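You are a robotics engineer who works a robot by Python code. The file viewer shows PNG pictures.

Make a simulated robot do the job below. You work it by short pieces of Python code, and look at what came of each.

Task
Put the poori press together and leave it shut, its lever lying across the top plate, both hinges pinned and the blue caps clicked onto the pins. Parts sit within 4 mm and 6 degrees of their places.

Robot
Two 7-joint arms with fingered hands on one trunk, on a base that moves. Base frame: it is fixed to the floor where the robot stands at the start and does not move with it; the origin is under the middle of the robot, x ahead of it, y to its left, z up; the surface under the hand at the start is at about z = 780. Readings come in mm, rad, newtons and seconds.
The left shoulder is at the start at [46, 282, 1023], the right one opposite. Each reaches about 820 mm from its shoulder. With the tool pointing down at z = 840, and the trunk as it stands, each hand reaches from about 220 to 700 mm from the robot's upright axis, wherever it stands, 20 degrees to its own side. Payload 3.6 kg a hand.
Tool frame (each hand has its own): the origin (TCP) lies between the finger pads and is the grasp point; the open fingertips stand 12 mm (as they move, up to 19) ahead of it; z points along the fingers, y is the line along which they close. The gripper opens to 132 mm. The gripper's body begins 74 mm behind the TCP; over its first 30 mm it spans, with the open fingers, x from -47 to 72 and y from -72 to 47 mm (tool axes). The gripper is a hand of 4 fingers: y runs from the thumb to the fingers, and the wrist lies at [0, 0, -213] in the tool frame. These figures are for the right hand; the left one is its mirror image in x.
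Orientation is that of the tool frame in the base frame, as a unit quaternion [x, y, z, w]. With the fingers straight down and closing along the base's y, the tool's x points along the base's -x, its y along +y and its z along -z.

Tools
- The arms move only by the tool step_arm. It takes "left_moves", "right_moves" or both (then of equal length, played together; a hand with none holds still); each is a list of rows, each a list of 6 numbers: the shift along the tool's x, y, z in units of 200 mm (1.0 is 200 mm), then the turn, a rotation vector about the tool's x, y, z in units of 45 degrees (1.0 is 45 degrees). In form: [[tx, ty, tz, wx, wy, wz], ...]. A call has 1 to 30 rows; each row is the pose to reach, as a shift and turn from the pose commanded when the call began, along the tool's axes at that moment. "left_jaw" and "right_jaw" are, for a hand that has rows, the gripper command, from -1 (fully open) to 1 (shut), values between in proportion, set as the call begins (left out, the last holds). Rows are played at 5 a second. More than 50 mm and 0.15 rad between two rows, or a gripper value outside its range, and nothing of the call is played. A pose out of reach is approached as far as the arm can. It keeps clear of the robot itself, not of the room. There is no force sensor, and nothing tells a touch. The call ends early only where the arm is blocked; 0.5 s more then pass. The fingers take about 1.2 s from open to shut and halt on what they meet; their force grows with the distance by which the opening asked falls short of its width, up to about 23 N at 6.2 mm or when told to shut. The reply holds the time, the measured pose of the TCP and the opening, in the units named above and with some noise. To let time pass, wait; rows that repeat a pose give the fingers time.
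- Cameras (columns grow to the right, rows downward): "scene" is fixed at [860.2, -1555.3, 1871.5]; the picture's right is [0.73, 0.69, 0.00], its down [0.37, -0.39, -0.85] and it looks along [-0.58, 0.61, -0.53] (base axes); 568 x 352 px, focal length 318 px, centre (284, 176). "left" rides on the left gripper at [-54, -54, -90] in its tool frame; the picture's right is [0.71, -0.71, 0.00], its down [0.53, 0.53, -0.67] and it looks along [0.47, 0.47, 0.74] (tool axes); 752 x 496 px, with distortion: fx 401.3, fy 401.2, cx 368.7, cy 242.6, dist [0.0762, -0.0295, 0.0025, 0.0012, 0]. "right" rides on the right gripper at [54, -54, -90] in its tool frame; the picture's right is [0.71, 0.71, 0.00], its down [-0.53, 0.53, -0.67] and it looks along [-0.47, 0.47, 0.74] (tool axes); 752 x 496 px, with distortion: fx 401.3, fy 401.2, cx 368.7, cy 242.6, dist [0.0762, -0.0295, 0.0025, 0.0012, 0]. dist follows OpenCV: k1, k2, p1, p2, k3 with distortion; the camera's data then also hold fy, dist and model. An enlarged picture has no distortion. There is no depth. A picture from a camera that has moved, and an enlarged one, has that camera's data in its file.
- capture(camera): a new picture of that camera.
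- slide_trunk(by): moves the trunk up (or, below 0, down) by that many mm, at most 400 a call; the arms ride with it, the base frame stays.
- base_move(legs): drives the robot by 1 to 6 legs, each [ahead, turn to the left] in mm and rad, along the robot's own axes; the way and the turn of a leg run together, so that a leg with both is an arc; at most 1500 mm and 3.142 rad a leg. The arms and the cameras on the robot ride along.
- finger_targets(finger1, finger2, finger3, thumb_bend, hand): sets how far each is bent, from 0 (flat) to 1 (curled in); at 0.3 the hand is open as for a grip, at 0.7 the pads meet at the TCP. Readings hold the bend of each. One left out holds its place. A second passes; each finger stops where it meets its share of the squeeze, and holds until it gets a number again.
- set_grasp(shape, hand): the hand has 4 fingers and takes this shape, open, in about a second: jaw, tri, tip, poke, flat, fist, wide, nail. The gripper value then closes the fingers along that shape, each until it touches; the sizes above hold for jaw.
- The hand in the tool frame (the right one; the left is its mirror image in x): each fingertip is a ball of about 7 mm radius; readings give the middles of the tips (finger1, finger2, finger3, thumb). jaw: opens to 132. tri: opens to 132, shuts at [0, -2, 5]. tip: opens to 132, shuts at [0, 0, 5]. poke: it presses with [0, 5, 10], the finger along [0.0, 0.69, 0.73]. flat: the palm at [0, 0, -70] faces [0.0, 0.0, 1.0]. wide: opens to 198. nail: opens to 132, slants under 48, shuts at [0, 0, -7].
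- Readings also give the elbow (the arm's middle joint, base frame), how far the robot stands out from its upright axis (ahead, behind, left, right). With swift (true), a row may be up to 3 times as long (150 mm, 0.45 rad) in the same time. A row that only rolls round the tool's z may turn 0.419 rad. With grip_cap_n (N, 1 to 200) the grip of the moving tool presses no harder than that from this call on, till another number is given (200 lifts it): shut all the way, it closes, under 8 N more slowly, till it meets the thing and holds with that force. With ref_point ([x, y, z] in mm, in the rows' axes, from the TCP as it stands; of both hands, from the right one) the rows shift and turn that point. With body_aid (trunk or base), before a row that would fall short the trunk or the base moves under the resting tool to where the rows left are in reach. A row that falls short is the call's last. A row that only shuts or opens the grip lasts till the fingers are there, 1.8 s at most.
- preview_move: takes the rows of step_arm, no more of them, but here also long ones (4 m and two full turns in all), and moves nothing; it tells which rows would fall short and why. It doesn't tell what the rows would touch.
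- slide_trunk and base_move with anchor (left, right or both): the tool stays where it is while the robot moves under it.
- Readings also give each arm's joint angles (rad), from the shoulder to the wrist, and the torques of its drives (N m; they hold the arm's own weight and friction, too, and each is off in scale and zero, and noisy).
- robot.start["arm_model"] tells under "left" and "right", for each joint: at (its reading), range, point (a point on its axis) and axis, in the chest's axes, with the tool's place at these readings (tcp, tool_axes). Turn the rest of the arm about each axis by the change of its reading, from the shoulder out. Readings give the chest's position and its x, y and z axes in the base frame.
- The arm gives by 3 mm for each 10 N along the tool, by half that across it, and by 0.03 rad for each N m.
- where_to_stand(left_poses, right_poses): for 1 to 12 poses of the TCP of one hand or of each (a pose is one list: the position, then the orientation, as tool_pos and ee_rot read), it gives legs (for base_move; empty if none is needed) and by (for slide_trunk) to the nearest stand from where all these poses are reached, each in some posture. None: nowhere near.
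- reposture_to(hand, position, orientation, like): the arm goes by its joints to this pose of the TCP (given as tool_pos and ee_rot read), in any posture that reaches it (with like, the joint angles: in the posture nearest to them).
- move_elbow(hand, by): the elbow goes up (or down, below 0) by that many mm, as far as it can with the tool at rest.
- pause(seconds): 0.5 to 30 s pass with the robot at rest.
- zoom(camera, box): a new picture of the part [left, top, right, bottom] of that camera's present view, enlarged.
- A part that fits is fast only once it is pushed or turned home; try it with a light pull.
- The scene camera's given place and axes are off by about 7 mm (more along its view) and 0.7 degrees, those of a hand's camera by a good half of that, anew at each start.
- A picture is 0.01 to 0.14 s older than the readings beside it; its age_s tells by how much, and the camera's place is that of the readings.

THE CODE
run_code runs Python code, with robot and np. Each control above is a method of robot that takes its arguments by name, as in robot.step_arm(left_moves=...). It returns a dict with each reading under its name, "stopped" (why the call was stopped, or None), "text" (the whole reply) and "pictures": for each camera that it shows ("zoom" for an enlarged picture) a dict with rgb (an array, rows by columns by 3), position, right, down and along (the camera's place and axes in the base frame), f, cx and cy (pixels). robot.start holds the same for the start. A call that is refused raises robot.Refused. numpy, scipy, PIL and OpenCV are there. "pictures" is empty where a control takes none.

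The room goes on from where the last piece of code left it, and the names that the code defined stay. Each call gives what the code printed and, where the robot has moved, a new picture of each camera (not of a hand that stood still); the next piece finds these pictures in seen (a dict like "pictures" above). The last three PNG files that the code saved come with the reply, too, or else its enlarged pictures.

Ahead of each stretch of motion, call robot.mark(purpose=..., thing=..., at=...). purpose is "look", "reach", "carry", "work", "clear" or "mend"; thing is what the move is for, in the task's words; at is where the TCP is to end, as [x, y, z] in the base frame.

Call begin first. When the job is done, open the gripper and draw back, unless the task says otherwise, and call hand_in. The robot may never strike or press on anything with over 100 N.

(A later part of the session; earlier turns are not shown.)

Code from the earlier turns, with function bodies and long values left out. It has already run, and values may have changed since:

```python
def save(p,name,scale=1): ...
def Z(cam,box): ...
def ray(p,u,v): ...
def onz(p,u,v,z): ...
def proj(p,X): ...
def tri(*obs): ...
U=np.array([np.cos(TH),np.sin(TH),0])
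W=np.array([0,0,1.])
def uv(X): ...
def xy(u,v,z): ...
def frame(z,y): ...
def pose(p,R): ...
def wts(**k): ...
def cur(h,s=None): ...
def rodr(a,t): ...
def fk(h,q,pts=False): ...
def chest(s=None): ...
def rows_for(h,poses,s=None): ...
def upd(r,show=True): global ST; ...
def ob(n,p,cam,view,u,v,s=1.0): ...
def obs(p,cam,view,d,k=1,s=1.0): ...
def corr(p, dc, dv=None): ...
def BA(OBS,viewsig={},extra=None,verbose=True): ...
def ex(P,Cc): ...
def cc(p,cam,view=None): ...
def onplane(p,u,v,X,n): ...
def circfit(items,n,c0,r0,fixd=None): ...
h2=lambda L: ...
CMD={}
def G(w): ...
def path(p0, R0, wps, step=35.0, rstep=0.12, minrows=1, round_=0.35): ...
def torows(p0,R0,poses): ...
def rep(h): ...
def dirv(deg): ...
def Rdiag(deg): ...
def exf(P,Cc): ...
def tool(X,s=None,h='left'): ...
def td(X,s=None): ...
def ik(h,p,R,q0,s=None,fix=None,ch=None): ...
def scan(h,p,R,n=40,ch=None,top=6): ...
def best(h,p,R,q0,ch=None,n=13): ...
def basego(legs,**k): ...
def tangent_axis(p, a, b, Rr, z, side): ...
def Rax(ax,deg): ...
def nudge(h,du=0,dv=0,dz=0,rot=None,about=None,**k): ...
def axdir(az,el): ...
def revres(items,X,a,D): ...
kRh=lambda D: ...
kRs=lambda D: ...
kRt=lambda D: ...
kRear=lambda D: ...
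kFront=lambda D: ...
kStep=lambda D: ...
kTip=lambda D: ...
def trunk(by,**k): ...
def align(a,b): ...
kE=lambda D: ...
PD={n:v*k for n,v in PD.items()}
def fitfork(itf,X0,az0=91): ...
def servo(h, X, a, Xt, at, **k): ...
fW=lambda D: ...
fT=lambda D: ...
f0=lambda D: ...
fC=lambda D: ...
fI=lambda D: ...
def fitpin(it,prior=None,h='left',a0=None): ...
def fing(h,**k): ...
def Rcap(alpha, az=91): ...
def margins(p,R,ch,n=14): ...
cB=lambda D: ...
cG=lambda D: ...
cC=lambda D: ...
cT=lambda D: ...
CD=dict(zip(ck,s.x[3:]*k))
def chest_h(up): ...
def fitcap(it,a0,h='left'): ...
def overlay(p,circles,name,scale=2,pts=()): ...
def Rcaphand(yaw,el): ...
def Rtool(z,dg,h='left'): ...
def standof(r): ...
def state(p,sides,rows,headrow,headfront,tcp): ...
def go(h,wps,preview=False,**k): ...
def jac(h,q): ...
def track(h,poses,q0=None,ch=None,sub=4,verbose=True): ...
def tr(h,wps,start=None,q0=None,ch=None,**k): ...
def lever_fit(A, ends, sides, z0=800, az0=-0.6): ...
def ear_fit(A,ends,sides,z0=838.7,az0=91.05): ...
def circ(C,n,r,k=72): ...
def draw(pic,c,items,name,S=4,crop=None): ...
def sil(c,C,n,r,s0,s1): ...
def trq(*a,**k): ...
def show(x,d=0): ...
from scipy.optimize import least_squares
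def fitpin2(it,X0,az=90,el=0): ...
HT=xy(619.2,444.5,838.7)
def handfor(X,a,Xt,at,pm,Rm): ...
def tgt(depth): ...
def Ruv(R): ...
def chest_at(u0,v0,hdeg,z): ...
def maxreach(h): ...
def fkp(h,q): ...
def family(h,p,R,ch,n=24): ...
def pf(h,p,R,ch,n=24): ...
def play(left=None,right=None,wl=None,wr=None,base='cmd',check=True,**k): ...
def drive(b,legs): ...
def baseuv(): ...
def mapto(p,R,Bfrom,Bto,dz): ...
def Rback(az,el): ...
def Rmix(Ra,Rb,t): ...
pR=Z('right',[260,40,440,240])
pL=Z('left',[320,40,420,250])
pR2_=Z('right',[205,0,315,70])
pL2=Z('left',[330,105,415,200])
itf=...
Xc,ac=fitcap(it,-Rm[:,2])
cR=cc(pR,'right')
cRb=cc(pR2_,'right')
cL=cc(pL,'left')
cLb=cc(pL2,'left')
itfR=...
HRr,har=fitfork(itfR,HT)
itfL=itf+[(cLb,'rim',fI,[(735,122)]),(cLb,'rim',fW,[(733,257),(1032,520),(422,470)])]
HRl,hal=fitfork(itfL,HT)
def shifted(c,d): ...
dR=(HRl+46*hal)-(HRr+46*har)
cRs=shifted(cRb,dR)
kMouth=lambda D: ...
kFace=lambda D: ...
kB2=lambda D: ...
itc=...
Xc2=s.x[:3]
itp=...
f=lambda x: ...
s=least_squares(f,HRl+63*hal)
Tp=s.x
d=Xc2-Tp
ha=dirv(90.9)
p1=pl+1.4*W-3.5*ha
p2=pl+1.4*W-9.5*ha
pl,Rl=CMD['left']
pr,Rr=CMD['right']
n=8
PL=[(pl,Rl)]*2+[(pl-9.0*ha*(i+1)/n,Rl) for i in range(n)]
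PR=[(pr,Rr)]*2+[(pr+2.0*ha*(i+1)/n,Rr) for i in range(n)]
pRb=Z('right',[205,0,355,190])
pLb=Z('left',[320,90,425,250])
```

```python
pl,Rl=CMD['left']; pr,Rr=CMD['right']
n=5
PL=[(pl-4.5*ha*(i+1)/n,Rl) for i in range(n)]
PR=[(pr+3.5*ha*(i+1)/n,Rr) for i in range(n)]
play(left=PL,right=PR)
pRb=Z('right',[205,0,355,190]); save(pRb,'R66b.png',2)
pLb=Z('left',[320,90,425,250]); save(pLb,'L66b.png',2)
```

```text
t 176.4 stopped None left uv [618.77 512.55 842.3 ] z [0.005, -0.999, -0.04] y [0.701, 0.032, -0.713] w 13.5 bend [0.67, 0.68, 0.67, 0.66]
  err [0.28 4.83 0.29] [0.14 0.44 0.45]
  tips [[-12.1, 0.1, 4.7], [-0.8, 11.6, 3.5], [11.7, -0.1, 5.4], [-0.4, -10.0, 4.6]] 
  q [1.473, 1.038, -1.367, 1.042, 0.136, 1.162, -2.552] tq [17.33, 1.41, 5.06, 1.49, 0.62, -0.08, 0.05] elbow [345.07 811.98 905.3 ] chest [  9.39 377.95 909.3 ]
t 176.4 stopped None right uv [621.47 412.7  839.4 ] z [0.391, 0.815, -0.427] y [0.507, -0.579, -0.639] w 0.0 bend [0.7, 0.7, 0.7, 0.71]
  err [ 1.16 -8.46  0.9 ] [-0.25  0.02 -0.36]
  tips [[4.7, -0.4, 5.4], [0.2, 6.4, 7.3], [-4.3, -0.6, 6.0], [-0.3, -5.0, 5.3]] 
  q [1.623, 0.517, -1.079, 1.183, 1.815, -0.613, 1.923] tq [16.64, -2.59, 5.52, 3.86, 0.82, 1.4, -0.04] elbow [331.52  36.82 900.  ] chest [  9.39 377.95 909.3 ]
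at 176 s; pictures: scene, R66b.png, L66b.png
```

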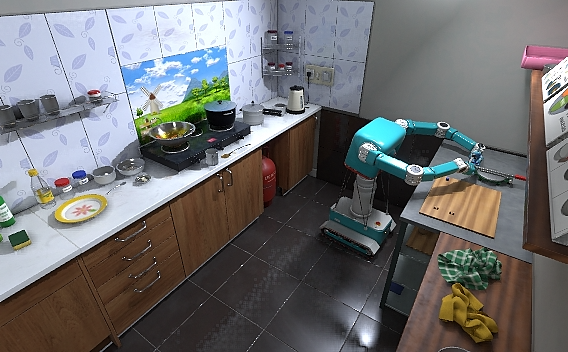

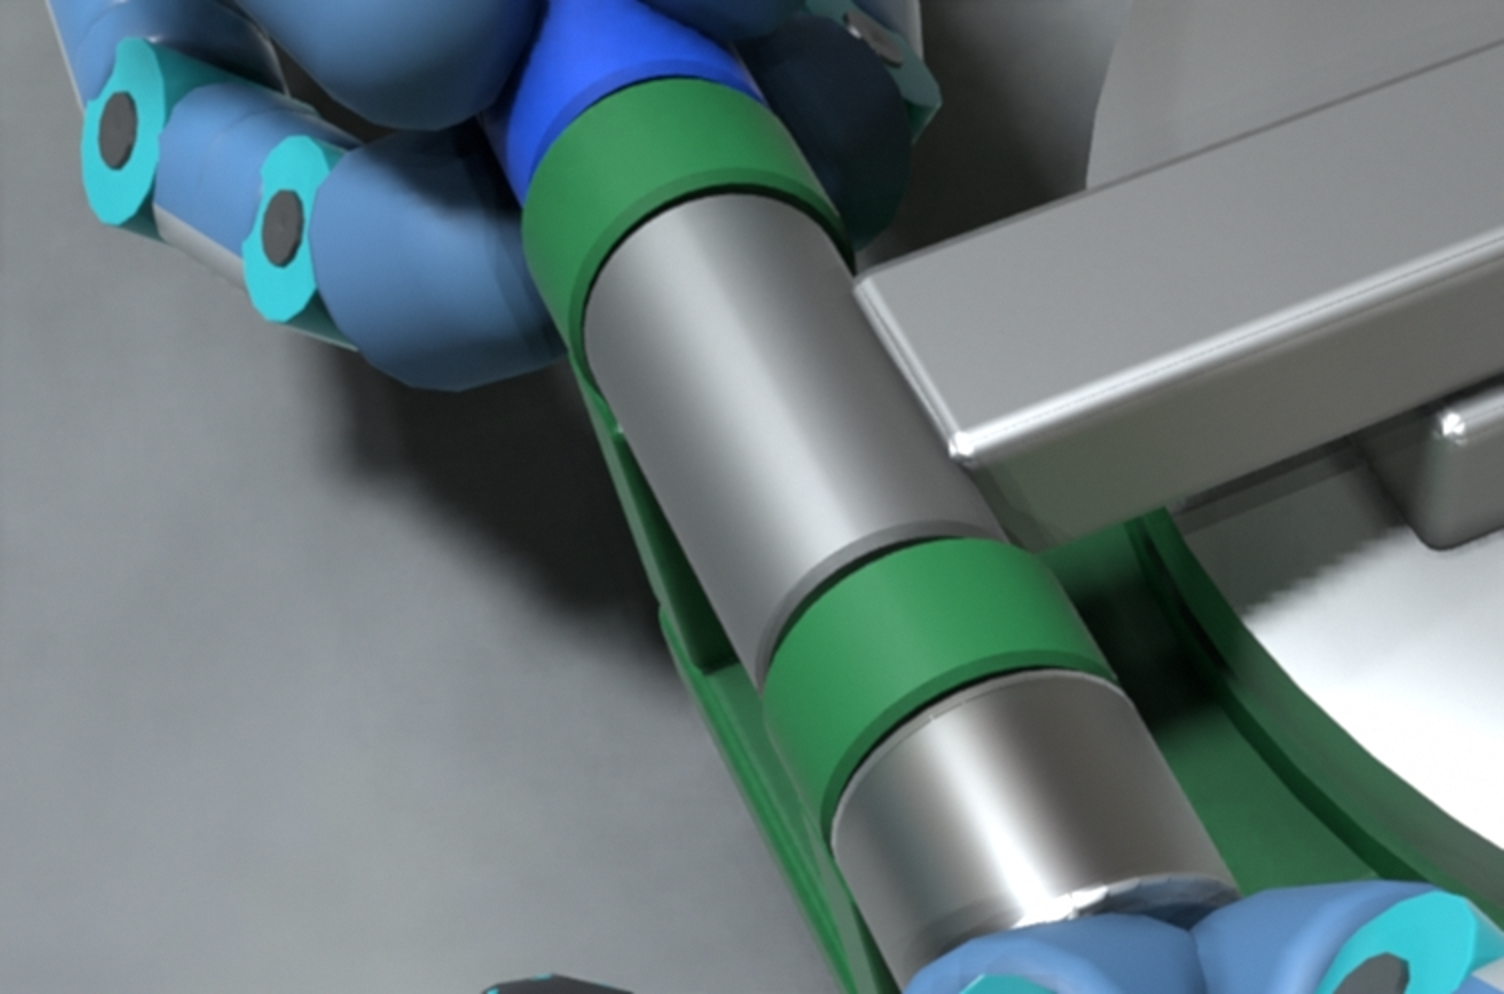

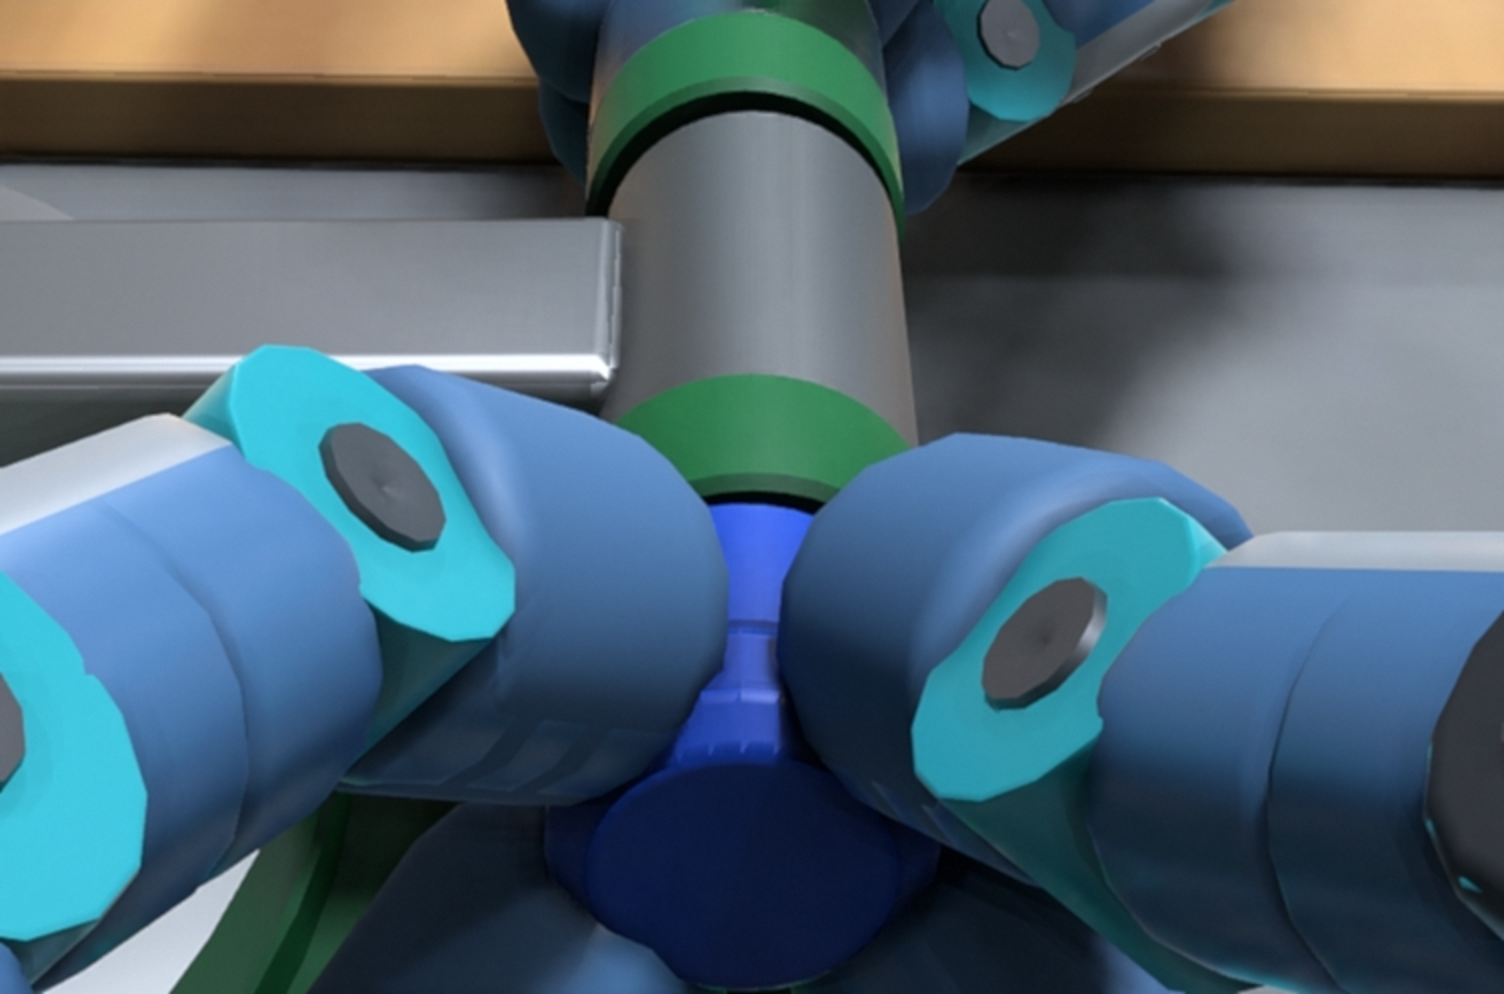

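```python
pl,Rl=CMD['left']; pr,Rr=CMD['right']
n=7
PL=[(pl+10.0*ha*(i+1)/n,Rl) for i in range(n)]
PR=[(pr-x*ha,Rr) for x in (1.5,3,4.5,6.5,9,12,14)]
robot.mark(purpose='work',thing='first blue cap, light pull',at=[float(x) for x in PL[-1][0]])
play(left=PL,right=PR)
pRb=Z('right',[205,0,355,190]); save(pRb,'R67b.png',2)
pLb=Z('left',[320,90,425,250]); save(pLb,'L67b.png',2)
```

```text
t 178.3 stopped None left uv [618.84 514.47 840.9 ] z [-0.004, -0.999, -0.036] y [0.706, 0.023, -0.708] w 13.7 bend [0.67, 0.68, 0.67, 0.66]
  err [ 0.5  -3.25 -1.11] [-0.12  0.07 -0.09]
  tips [[-12.1, 0.1, 4.7], [-0.8, 11.6, 3.5], [11.7, -0.1, 5.4], [-0.4, -10.0, 4.6]] 
  q [1.468, 1.035, -1.36, 1.035, 0.133, 1.176, -2.555] tq [15.47, 8.76, 4.8, -1.71, 0.73, 0.74, 0.03] elbow [348.09 809.15 904.7 ] chest [  9.96 377.74 909.3 ]
t 178.3 stopped None right uv [621.43 405.17 837.9 ] z [0.386, 0.819, -0.424] y [0.51, -0.573, -0.642] w 0.0 bend [0.7, 0.7, 0.7, 0.71]
  err [ 0.9  -1.99 -0.6 ] [0. 0. 0.]
  tips [[4.7, -0.4, 5.4], [0.2, 6.4, 7.3], [-4.3, -0.6, 6.0], [-0.3, -5.0, 5.3]] 
  q [1.606, 0.532, -1.063, 1.197, 1.824, -0.621, 1.904] tq [13.63, 3.02, 5.31, 1.12, 0.17, 0.55, -0.11] elbow [332.07  28.66 897.3 ] chest [  9.96 377.74 909.3 ]
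at 178 s; pictures: scene, right, R67b.png, L67b.png
```

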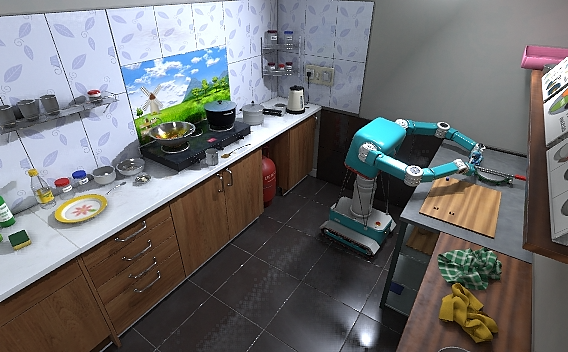

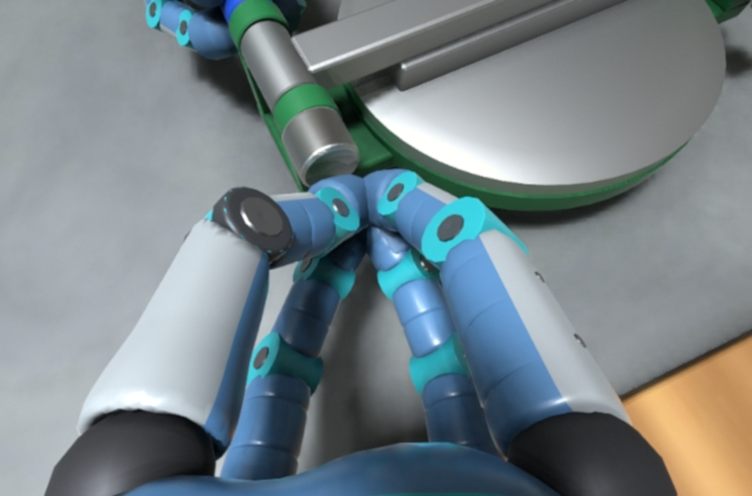

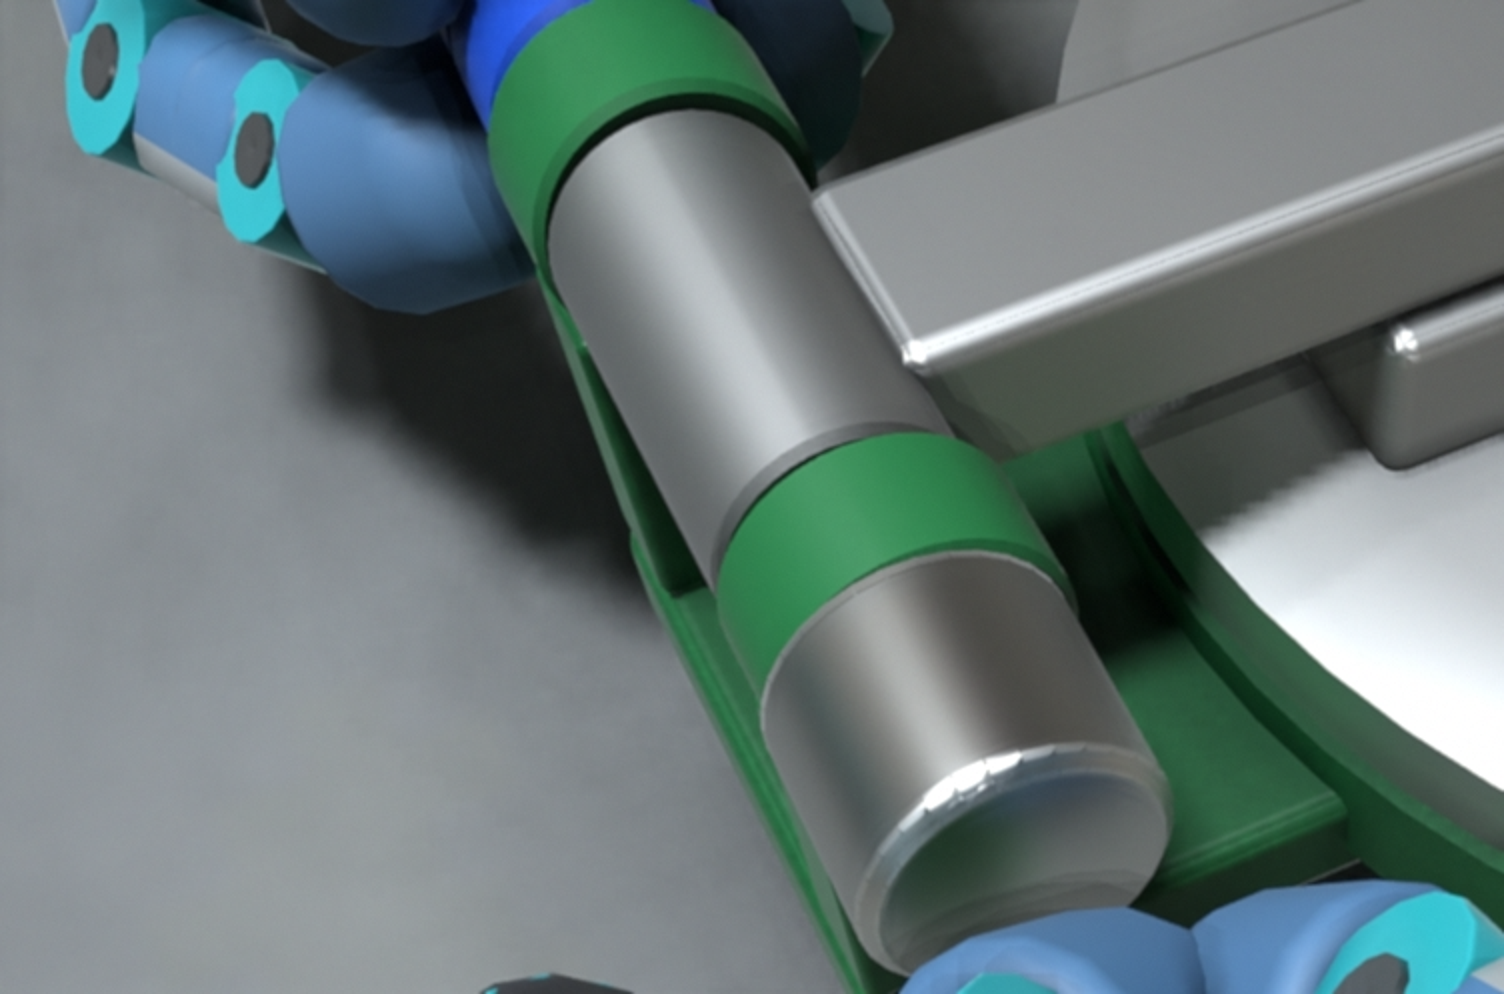

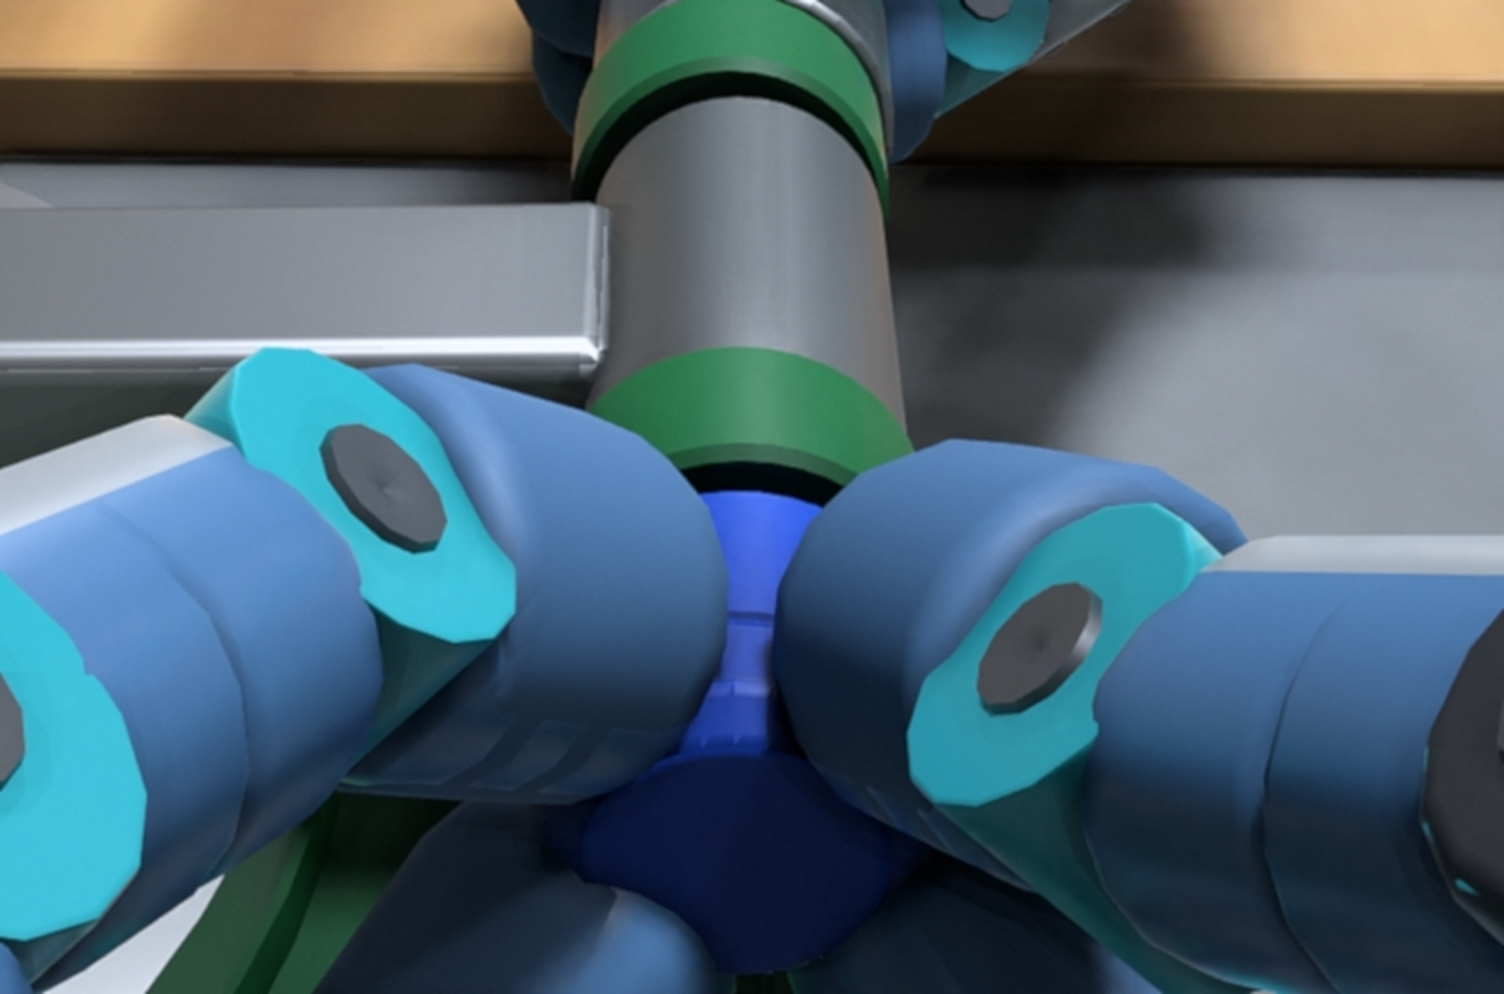

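```python
pl,Rl=CMD['left']
play(left=[(pl+x*ha,Rl) for x in (1,2,3)])
pRb=Z('right',[205,0,355,190]); save(pRb,'R68b.png',2)
pLb=Z('left',[320,90,425,250]); save(pLb,'L68b.png',2)
```

```text
t 179.6 stopped None left uv [617.3  522.31 840.4 ] z [-0.003, -0.999, -0.035] y [0.705, 0.023, -0.709] w 12.7 bend [0.67, 0.68, 0.67, 0.66]
  err [-0.98  1.59 -1.61] [-0.15  0.14 -0.01]
  tips [[-12.1, 0.1, 4.7], [-0.4, 11.0, 3.3], [11.7, -0.1, 5.4], [-0.4, -10.0, 4.6]] 
  q [1.463, 1.044, -1.358, 1.03, 0.133, 1.192, -2.557] tq [14.94, 6.55, 4.36, -1.16, 0.49, 0.29, 0.04] elbow [343.18 813.26 908.2 ] chest [  9.6  378.01 909.3 ]
at 180 s; pictures: scene, left, R68b.png, L68b.png
```

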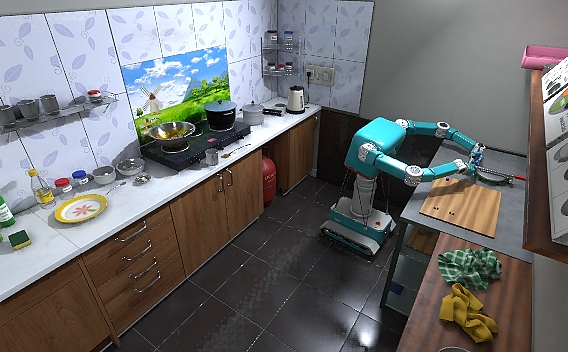

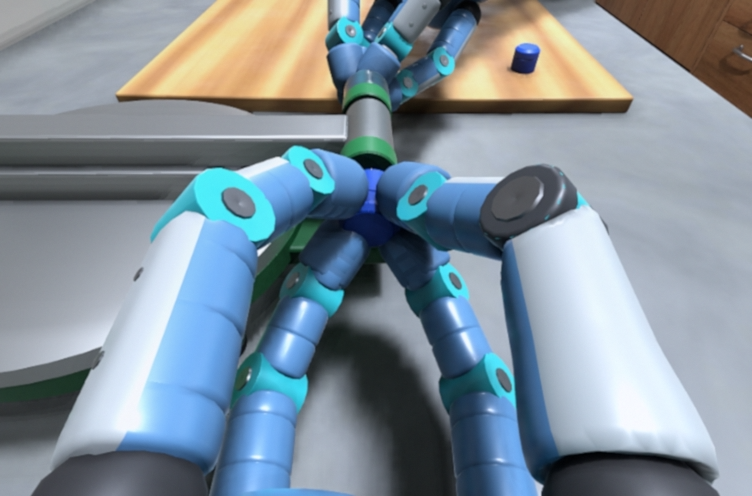

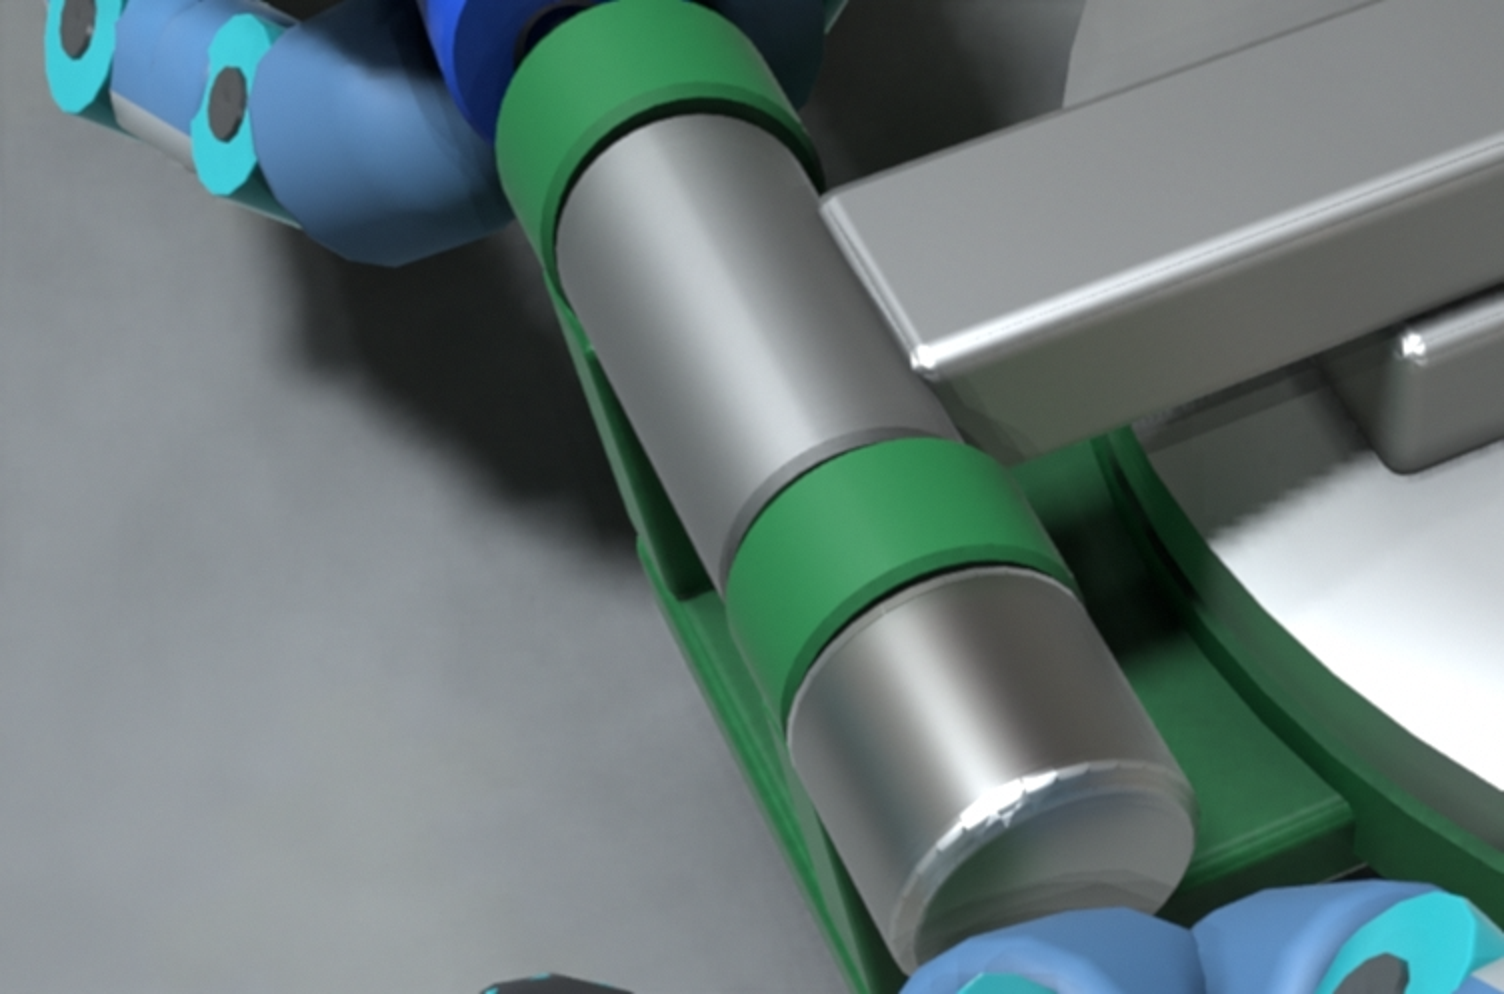

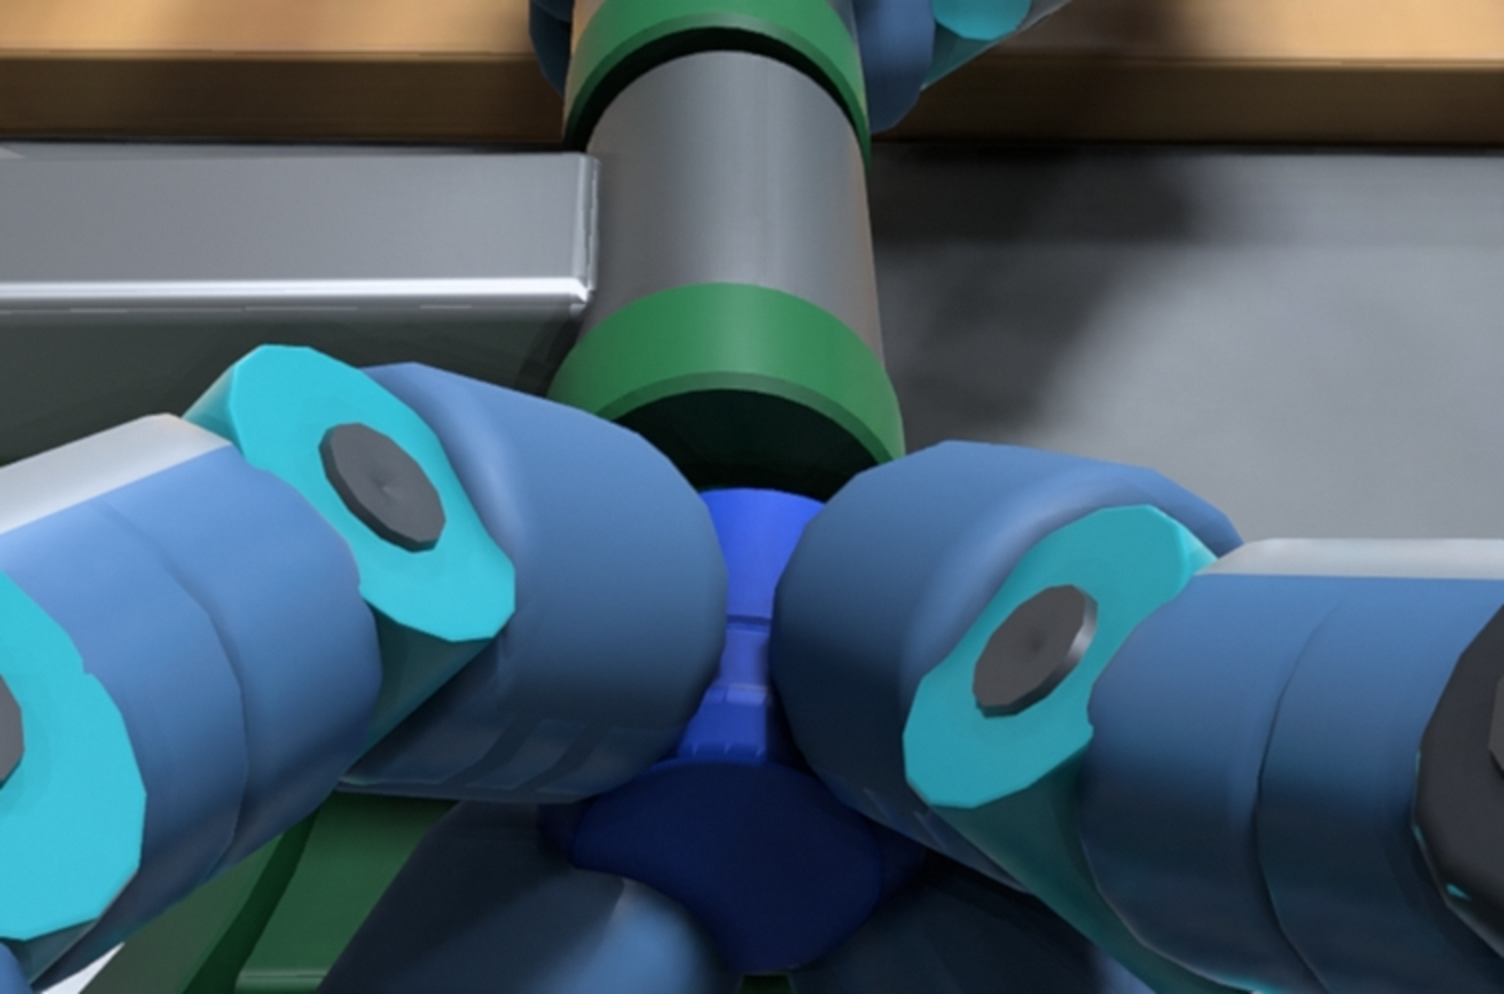

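```python
pl,Rl=CMD['left']; pr,Rr=CMD['right']
print(uv(pl),uv(pr))
PL=[(pl+x*ha,Rl) for x in (2.5,5,7.5,10)]
PR=[(pr+x*ha,Rr) for x in (3,6,8,9.3)]
robot.mark(purpose='mend',thing='first blue cap',at=[float(x) for x in PL[-1][0]])
play(left=PL,right=PR)
pR2_=Z('right',[195,0,305,70]); save(pR2_,'R69b.png',2)
pL=Z('left',[320,40,420,250]); save(pL,'L69.png',2)
```

```text
[618.28 520.72 842.01] [620.52 407.16 838.5 ]
t 180.9 stopped None left uv [616.75 530.46 842.  ] z [-0.008, -0.999, -0.034] y [0.706, 0.019, -0.708] w 12.8 bend [0.67, 0.68, 0.67, 0.66]
  err [-1.38 -0.26 -0.01] [-0.21  0.08 -0.3 ]
  tips [[-12.1, 0.1, 4.7], [-0.4, 11.0, 3.3], [11.7, -0.1, 5.4], [-0.4, -10.0, 4.6]] 
  q [1.457, 1.054, -1.353, 1.019, 0.131, 1.213, -2.553] tq [14.91, 7.11, 4.35, -1.04, 0.51, 0.19, 0.05] elbow [343.19 816.42 906.2 ] chest [  9.66 377.8  909.3 ]
t 180.9 stopped None right uv [619.25 413.34 839.5 ] z [0.386, 0.819, -0.424] y [0.51, -0.573, -0.642] w 0.0 bend [0.7, 0.7, 0.7, 0.71]
  err [-1.13 -3.13  1.  ] [0. 0. 0.]
  tips [[4.7, -0.4, 5.4], [0.2, 6.4, 7.3], [-4.3, -0.6, 6.0], [-0.3, -5.0, 5.3]] 
  q [1.616, 0.515, -1.068, 1.183, 1.813, -0.618, 1.916] tq [14.83, 2.39, 5.41, 2.32, 0.37, 0.78, 0.0] elbow [331.87  36.55 898.6 ] chest [  9.66 377.8  909.3 ]
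at 181 s; pictures: scene, right, left, R69b.png, L69.png
```

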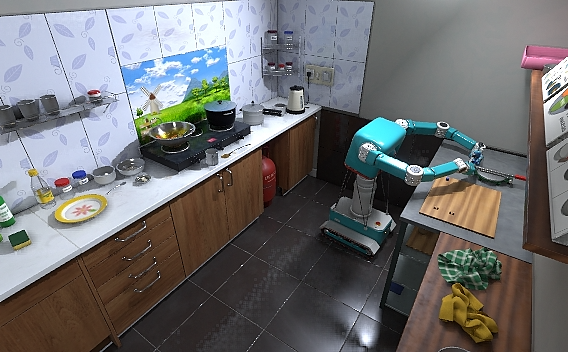

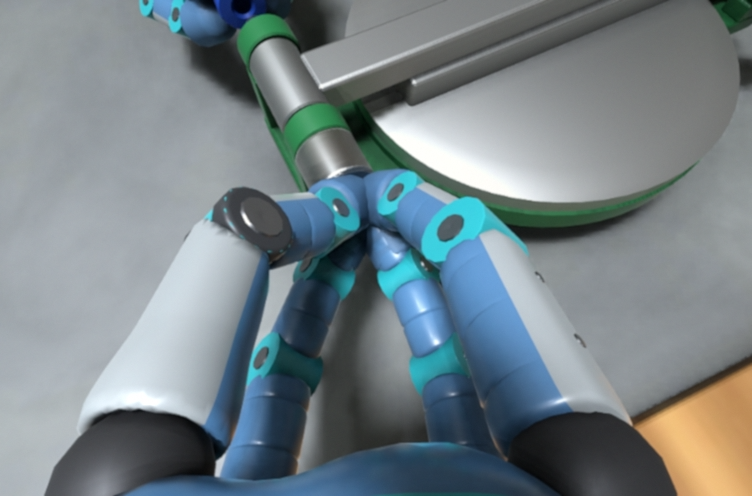

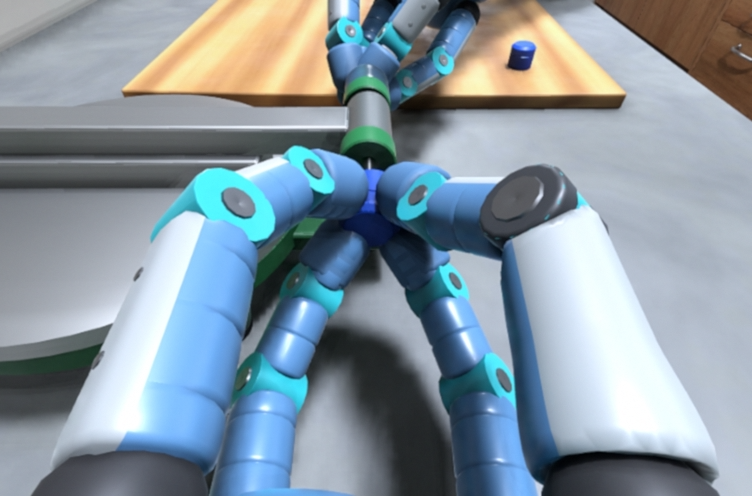

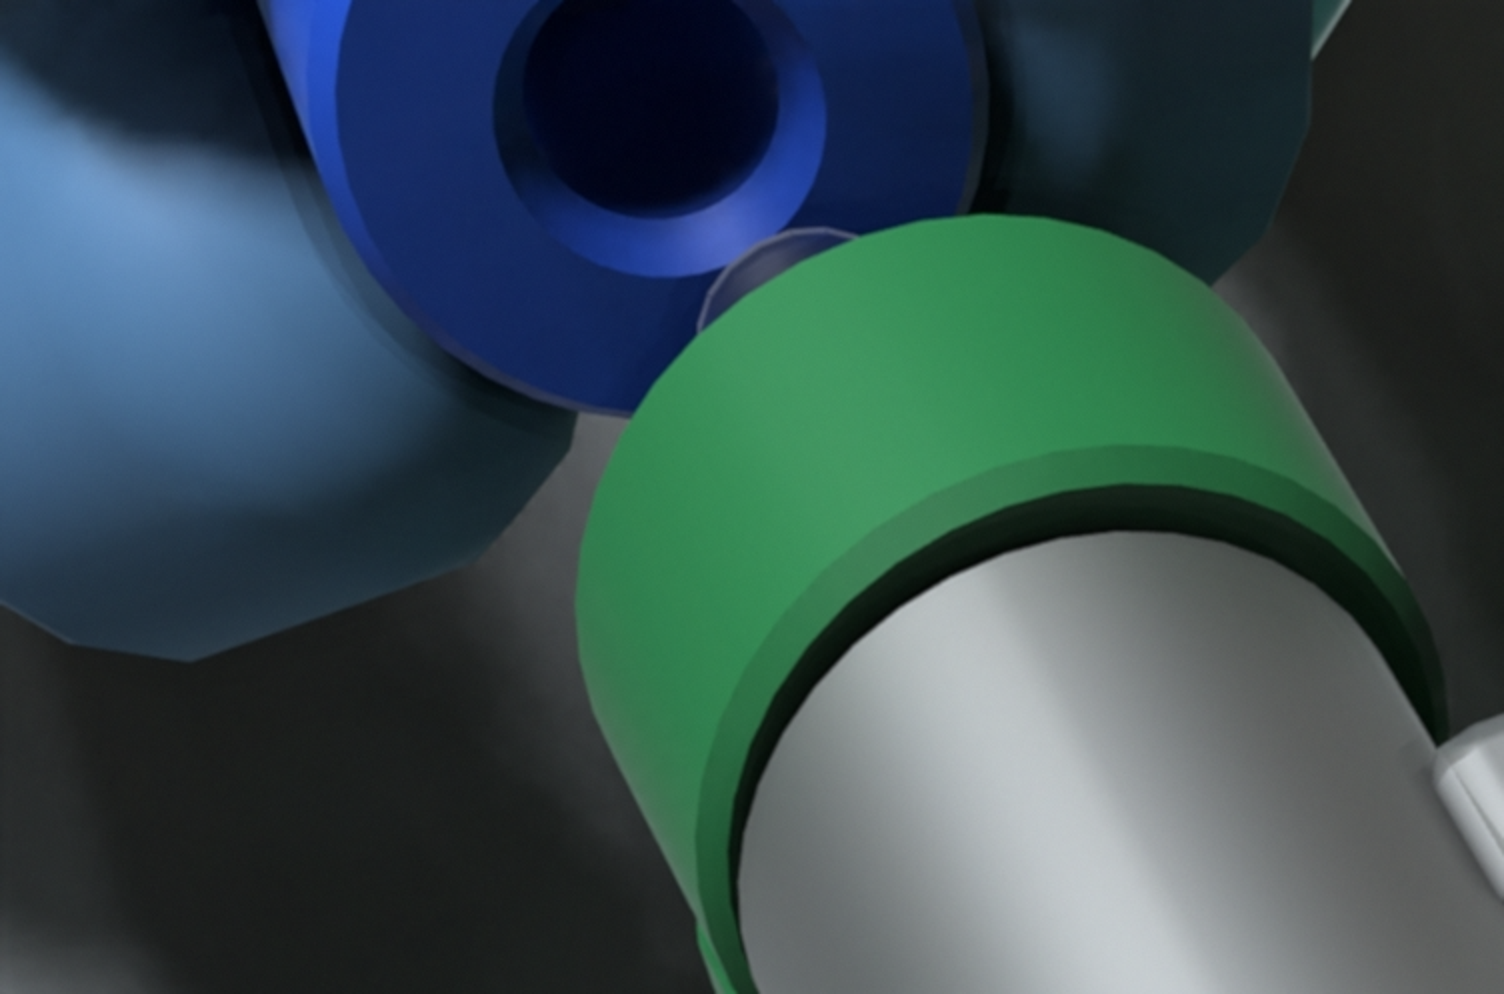

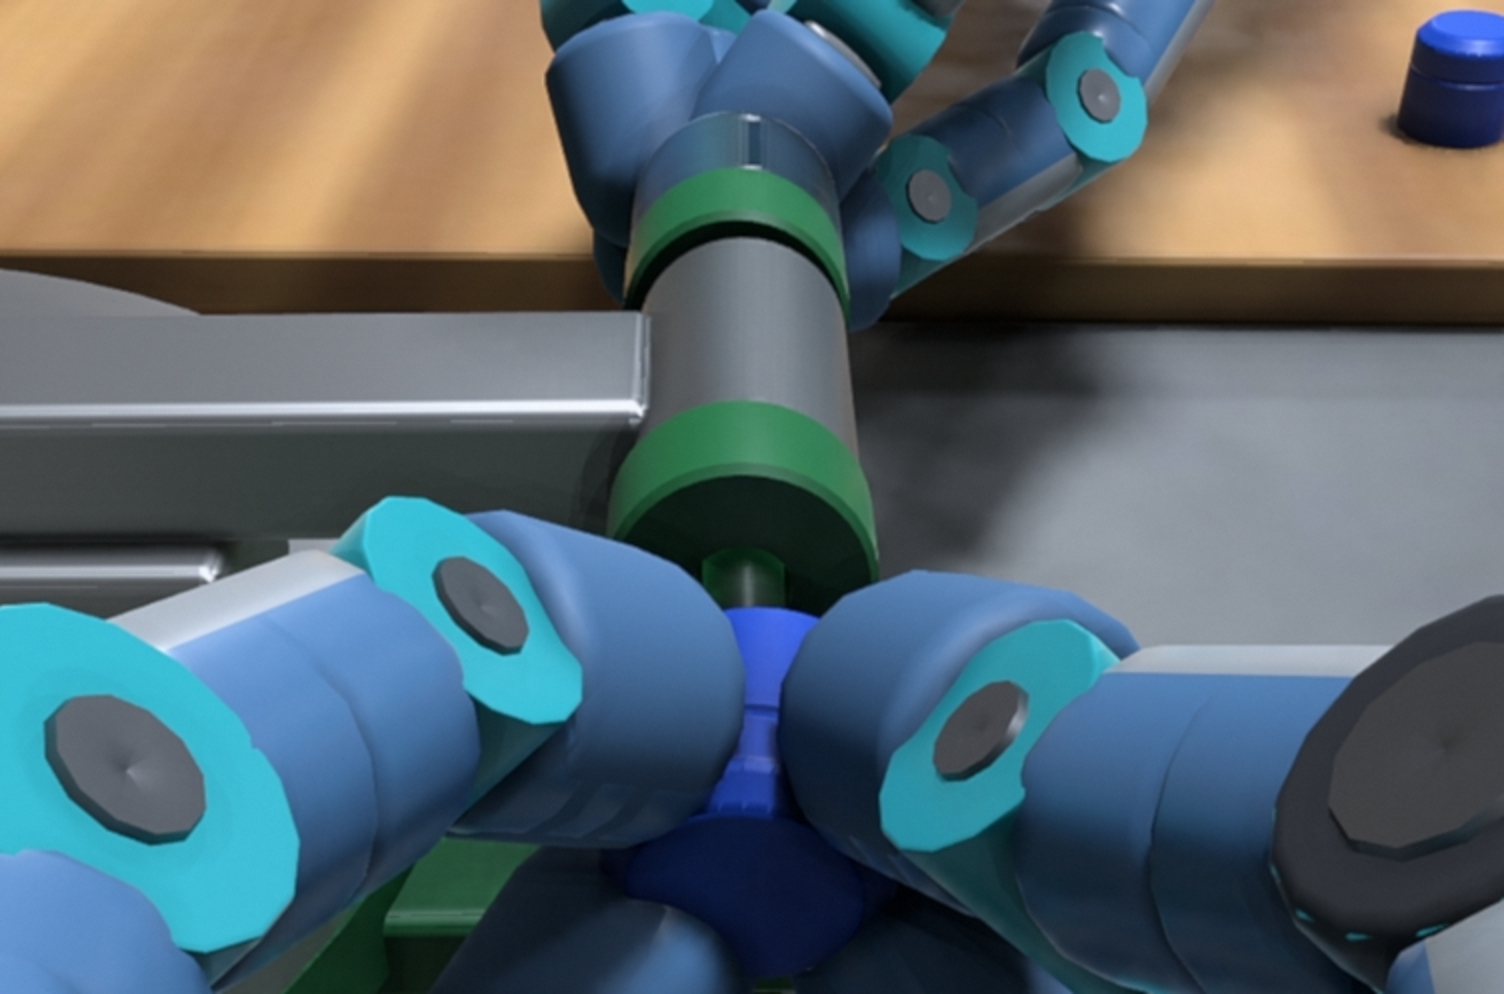

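```python
cRb=cc(pR2_,'right'); cL=cc(pL,'left')
pRw=Z('right',[260,40,440,240]); cR=cc(pRw,'right')
itfR=[(cRb,'side',kE,[(596,715),(665,850),(1275,355),(1400,570)]),(cRb,'rim',fW,[(995,213),(575,595),(725,305)]),(cRb,'rim',fI,[(1140,444),(696,840),(860,555)]),
      (cR,'side',kE,[(440,510),(470,568),(700,350),(745,422)]),(cR,'rim',fT,[(605,305),(422,450)]),(cR,'rim',f0,[(680,410),(476,570)])]
HRr,har=fitfork(itfR,HT)
itfL=[(cL,'side',kE,[(625,290),(850,300),(608,535),(878,560)]),(cL,'rim',f0,[(742,168)]),(cL,'rim',fT,[(740,211)]),(cL,'rim',fI,[(745,401)]),(cL,'rim',fW,[(745,462)])]
HRl,hal=fitfork(itfL,HT)
cRs=shifted(cRb,(HRl+46*hal)-(HRr+46*har))
itc=[(cL,'rim',cG,[(762,708)]),(cL,'rim',cC,[(758,757),(600,860),(897,872)]),(cL,'rim',cT,[(628,885),(866,890),(750,815),(752,977)]),(cL,'rim',kB2,[(765,607)]),
     (cRs,'rim',kMouth,[(493,110),(827,110),(665,278),(545,228),(785,222)]),(cRs,'rim',kB2,[(308,100),(988,110),(600,413),(440,340)])]
f=lambda x: revres(itc,x[:3],axdir(x[3],x[4]),CD)
s=least_squares(f,np.r_[Xc,91,1]); Xc2=s.x[:3]; ac2=axdir(s.x[3],s.x[4]); print('cap',uv(Xc2),s.x[3:],np.round(s.fun,2),td(Xc2))
Tp=HRl+63*hal-0.3*W-0.2*U
d=Xc2-Tp; print('mouth-tip',d@np.cross(hal,W),d@hal,d[2])
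pL3=Z('left',[330,160,415,260]); save(pL3,'L69c.png',2)
```

```text
hole [619.37 443.82 841.75] 91.35462541548085 0.21
hole [619.73 443.36 840.27] 91.122438808459 0.11
cap [617.02 512.48 841.7 ] [85.92 -2.24] [ 0.01 -0.04 -0.07 -0.14  0.43  0.58 -0.08  0.26  0.28  0.52  0.53  0.24  0.31  0.22  0.01 -0.03 -0.23 -0.24] [-0.32 -0.41 17.98]
mouth-tip -1.1495715465143328 6.156899838688913 1.7329592183959903
at 181 s; pictures: L69c.png
```

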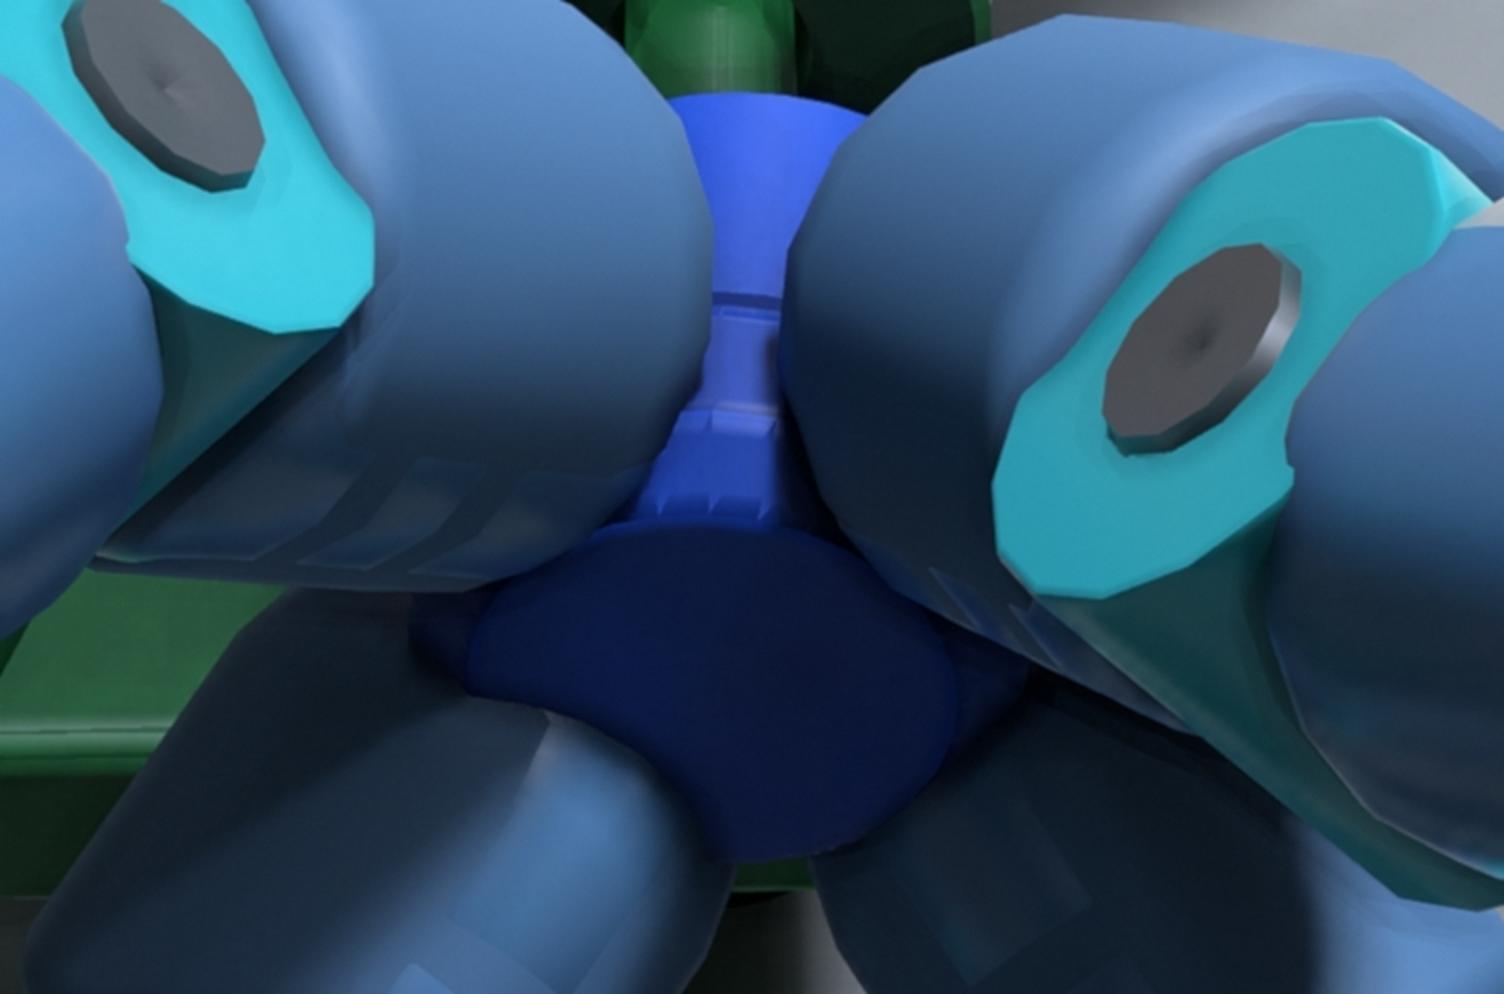

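```python
pm,Rm=cur('left')[:2]; pl,Rl=CMD['left']
at=axdir(90.6,0.5); Q=align(ac2,at)
def tgt(depth):
    pn=Tp-depth*hal+Q@(pm-Xc2); return (pl+(pn-pm),Q@Rl)
PL=path(pl,Rl,[tgt(-3.5)],step=1.2,rstep=0.03)+[tgt(-2),tgt(-0.5),tgt(1),tgt(2.5)]
print(len(PL),uv(PL[-1][0]))
robot.mark(purpose='work',thing='first blue cap',at=[float(x) for x in tgt(10)[0]])
play(left=PL)
pRb=Z('right',[205,0,355,190]); save(pRb,'R70b.png',2)
pLb=Z('left',[320,90,425,250]); save(pLb,'L70b.png',2)
```

```text
9 [617.98 521.97 841.14]
t 183.9 stopped None left uv [617.31 521.29 840.6 ] z [0.076, -0.994, -0.08] y [0.698, 0.11, -0.707] w 12.8 bend [0.67, 0.68, 0.67, 0.66]
  err [-0.67 -0.68 -0.54] [-0.33  0.21 -0.18]
  tips [[-12.1, 0.1, 4.7], [-0.4, 11.0, 3.3], [11.7, -0.1, 5.4], [-0.4, -10.0, 4.6]] 
  q [1.459, 1.119, -1.354, 1.171, 0.113, 1.035, -2.541] tq [13.92, 7.05, 4.62, -0.77, 0.37, 0.32, 0.06] elbow [333.55 832.86 914.1 ] chest [  9.65 377.7  909.3 ]
at 184 s; pictures: scene, left, R70b.png, L70b.png
```

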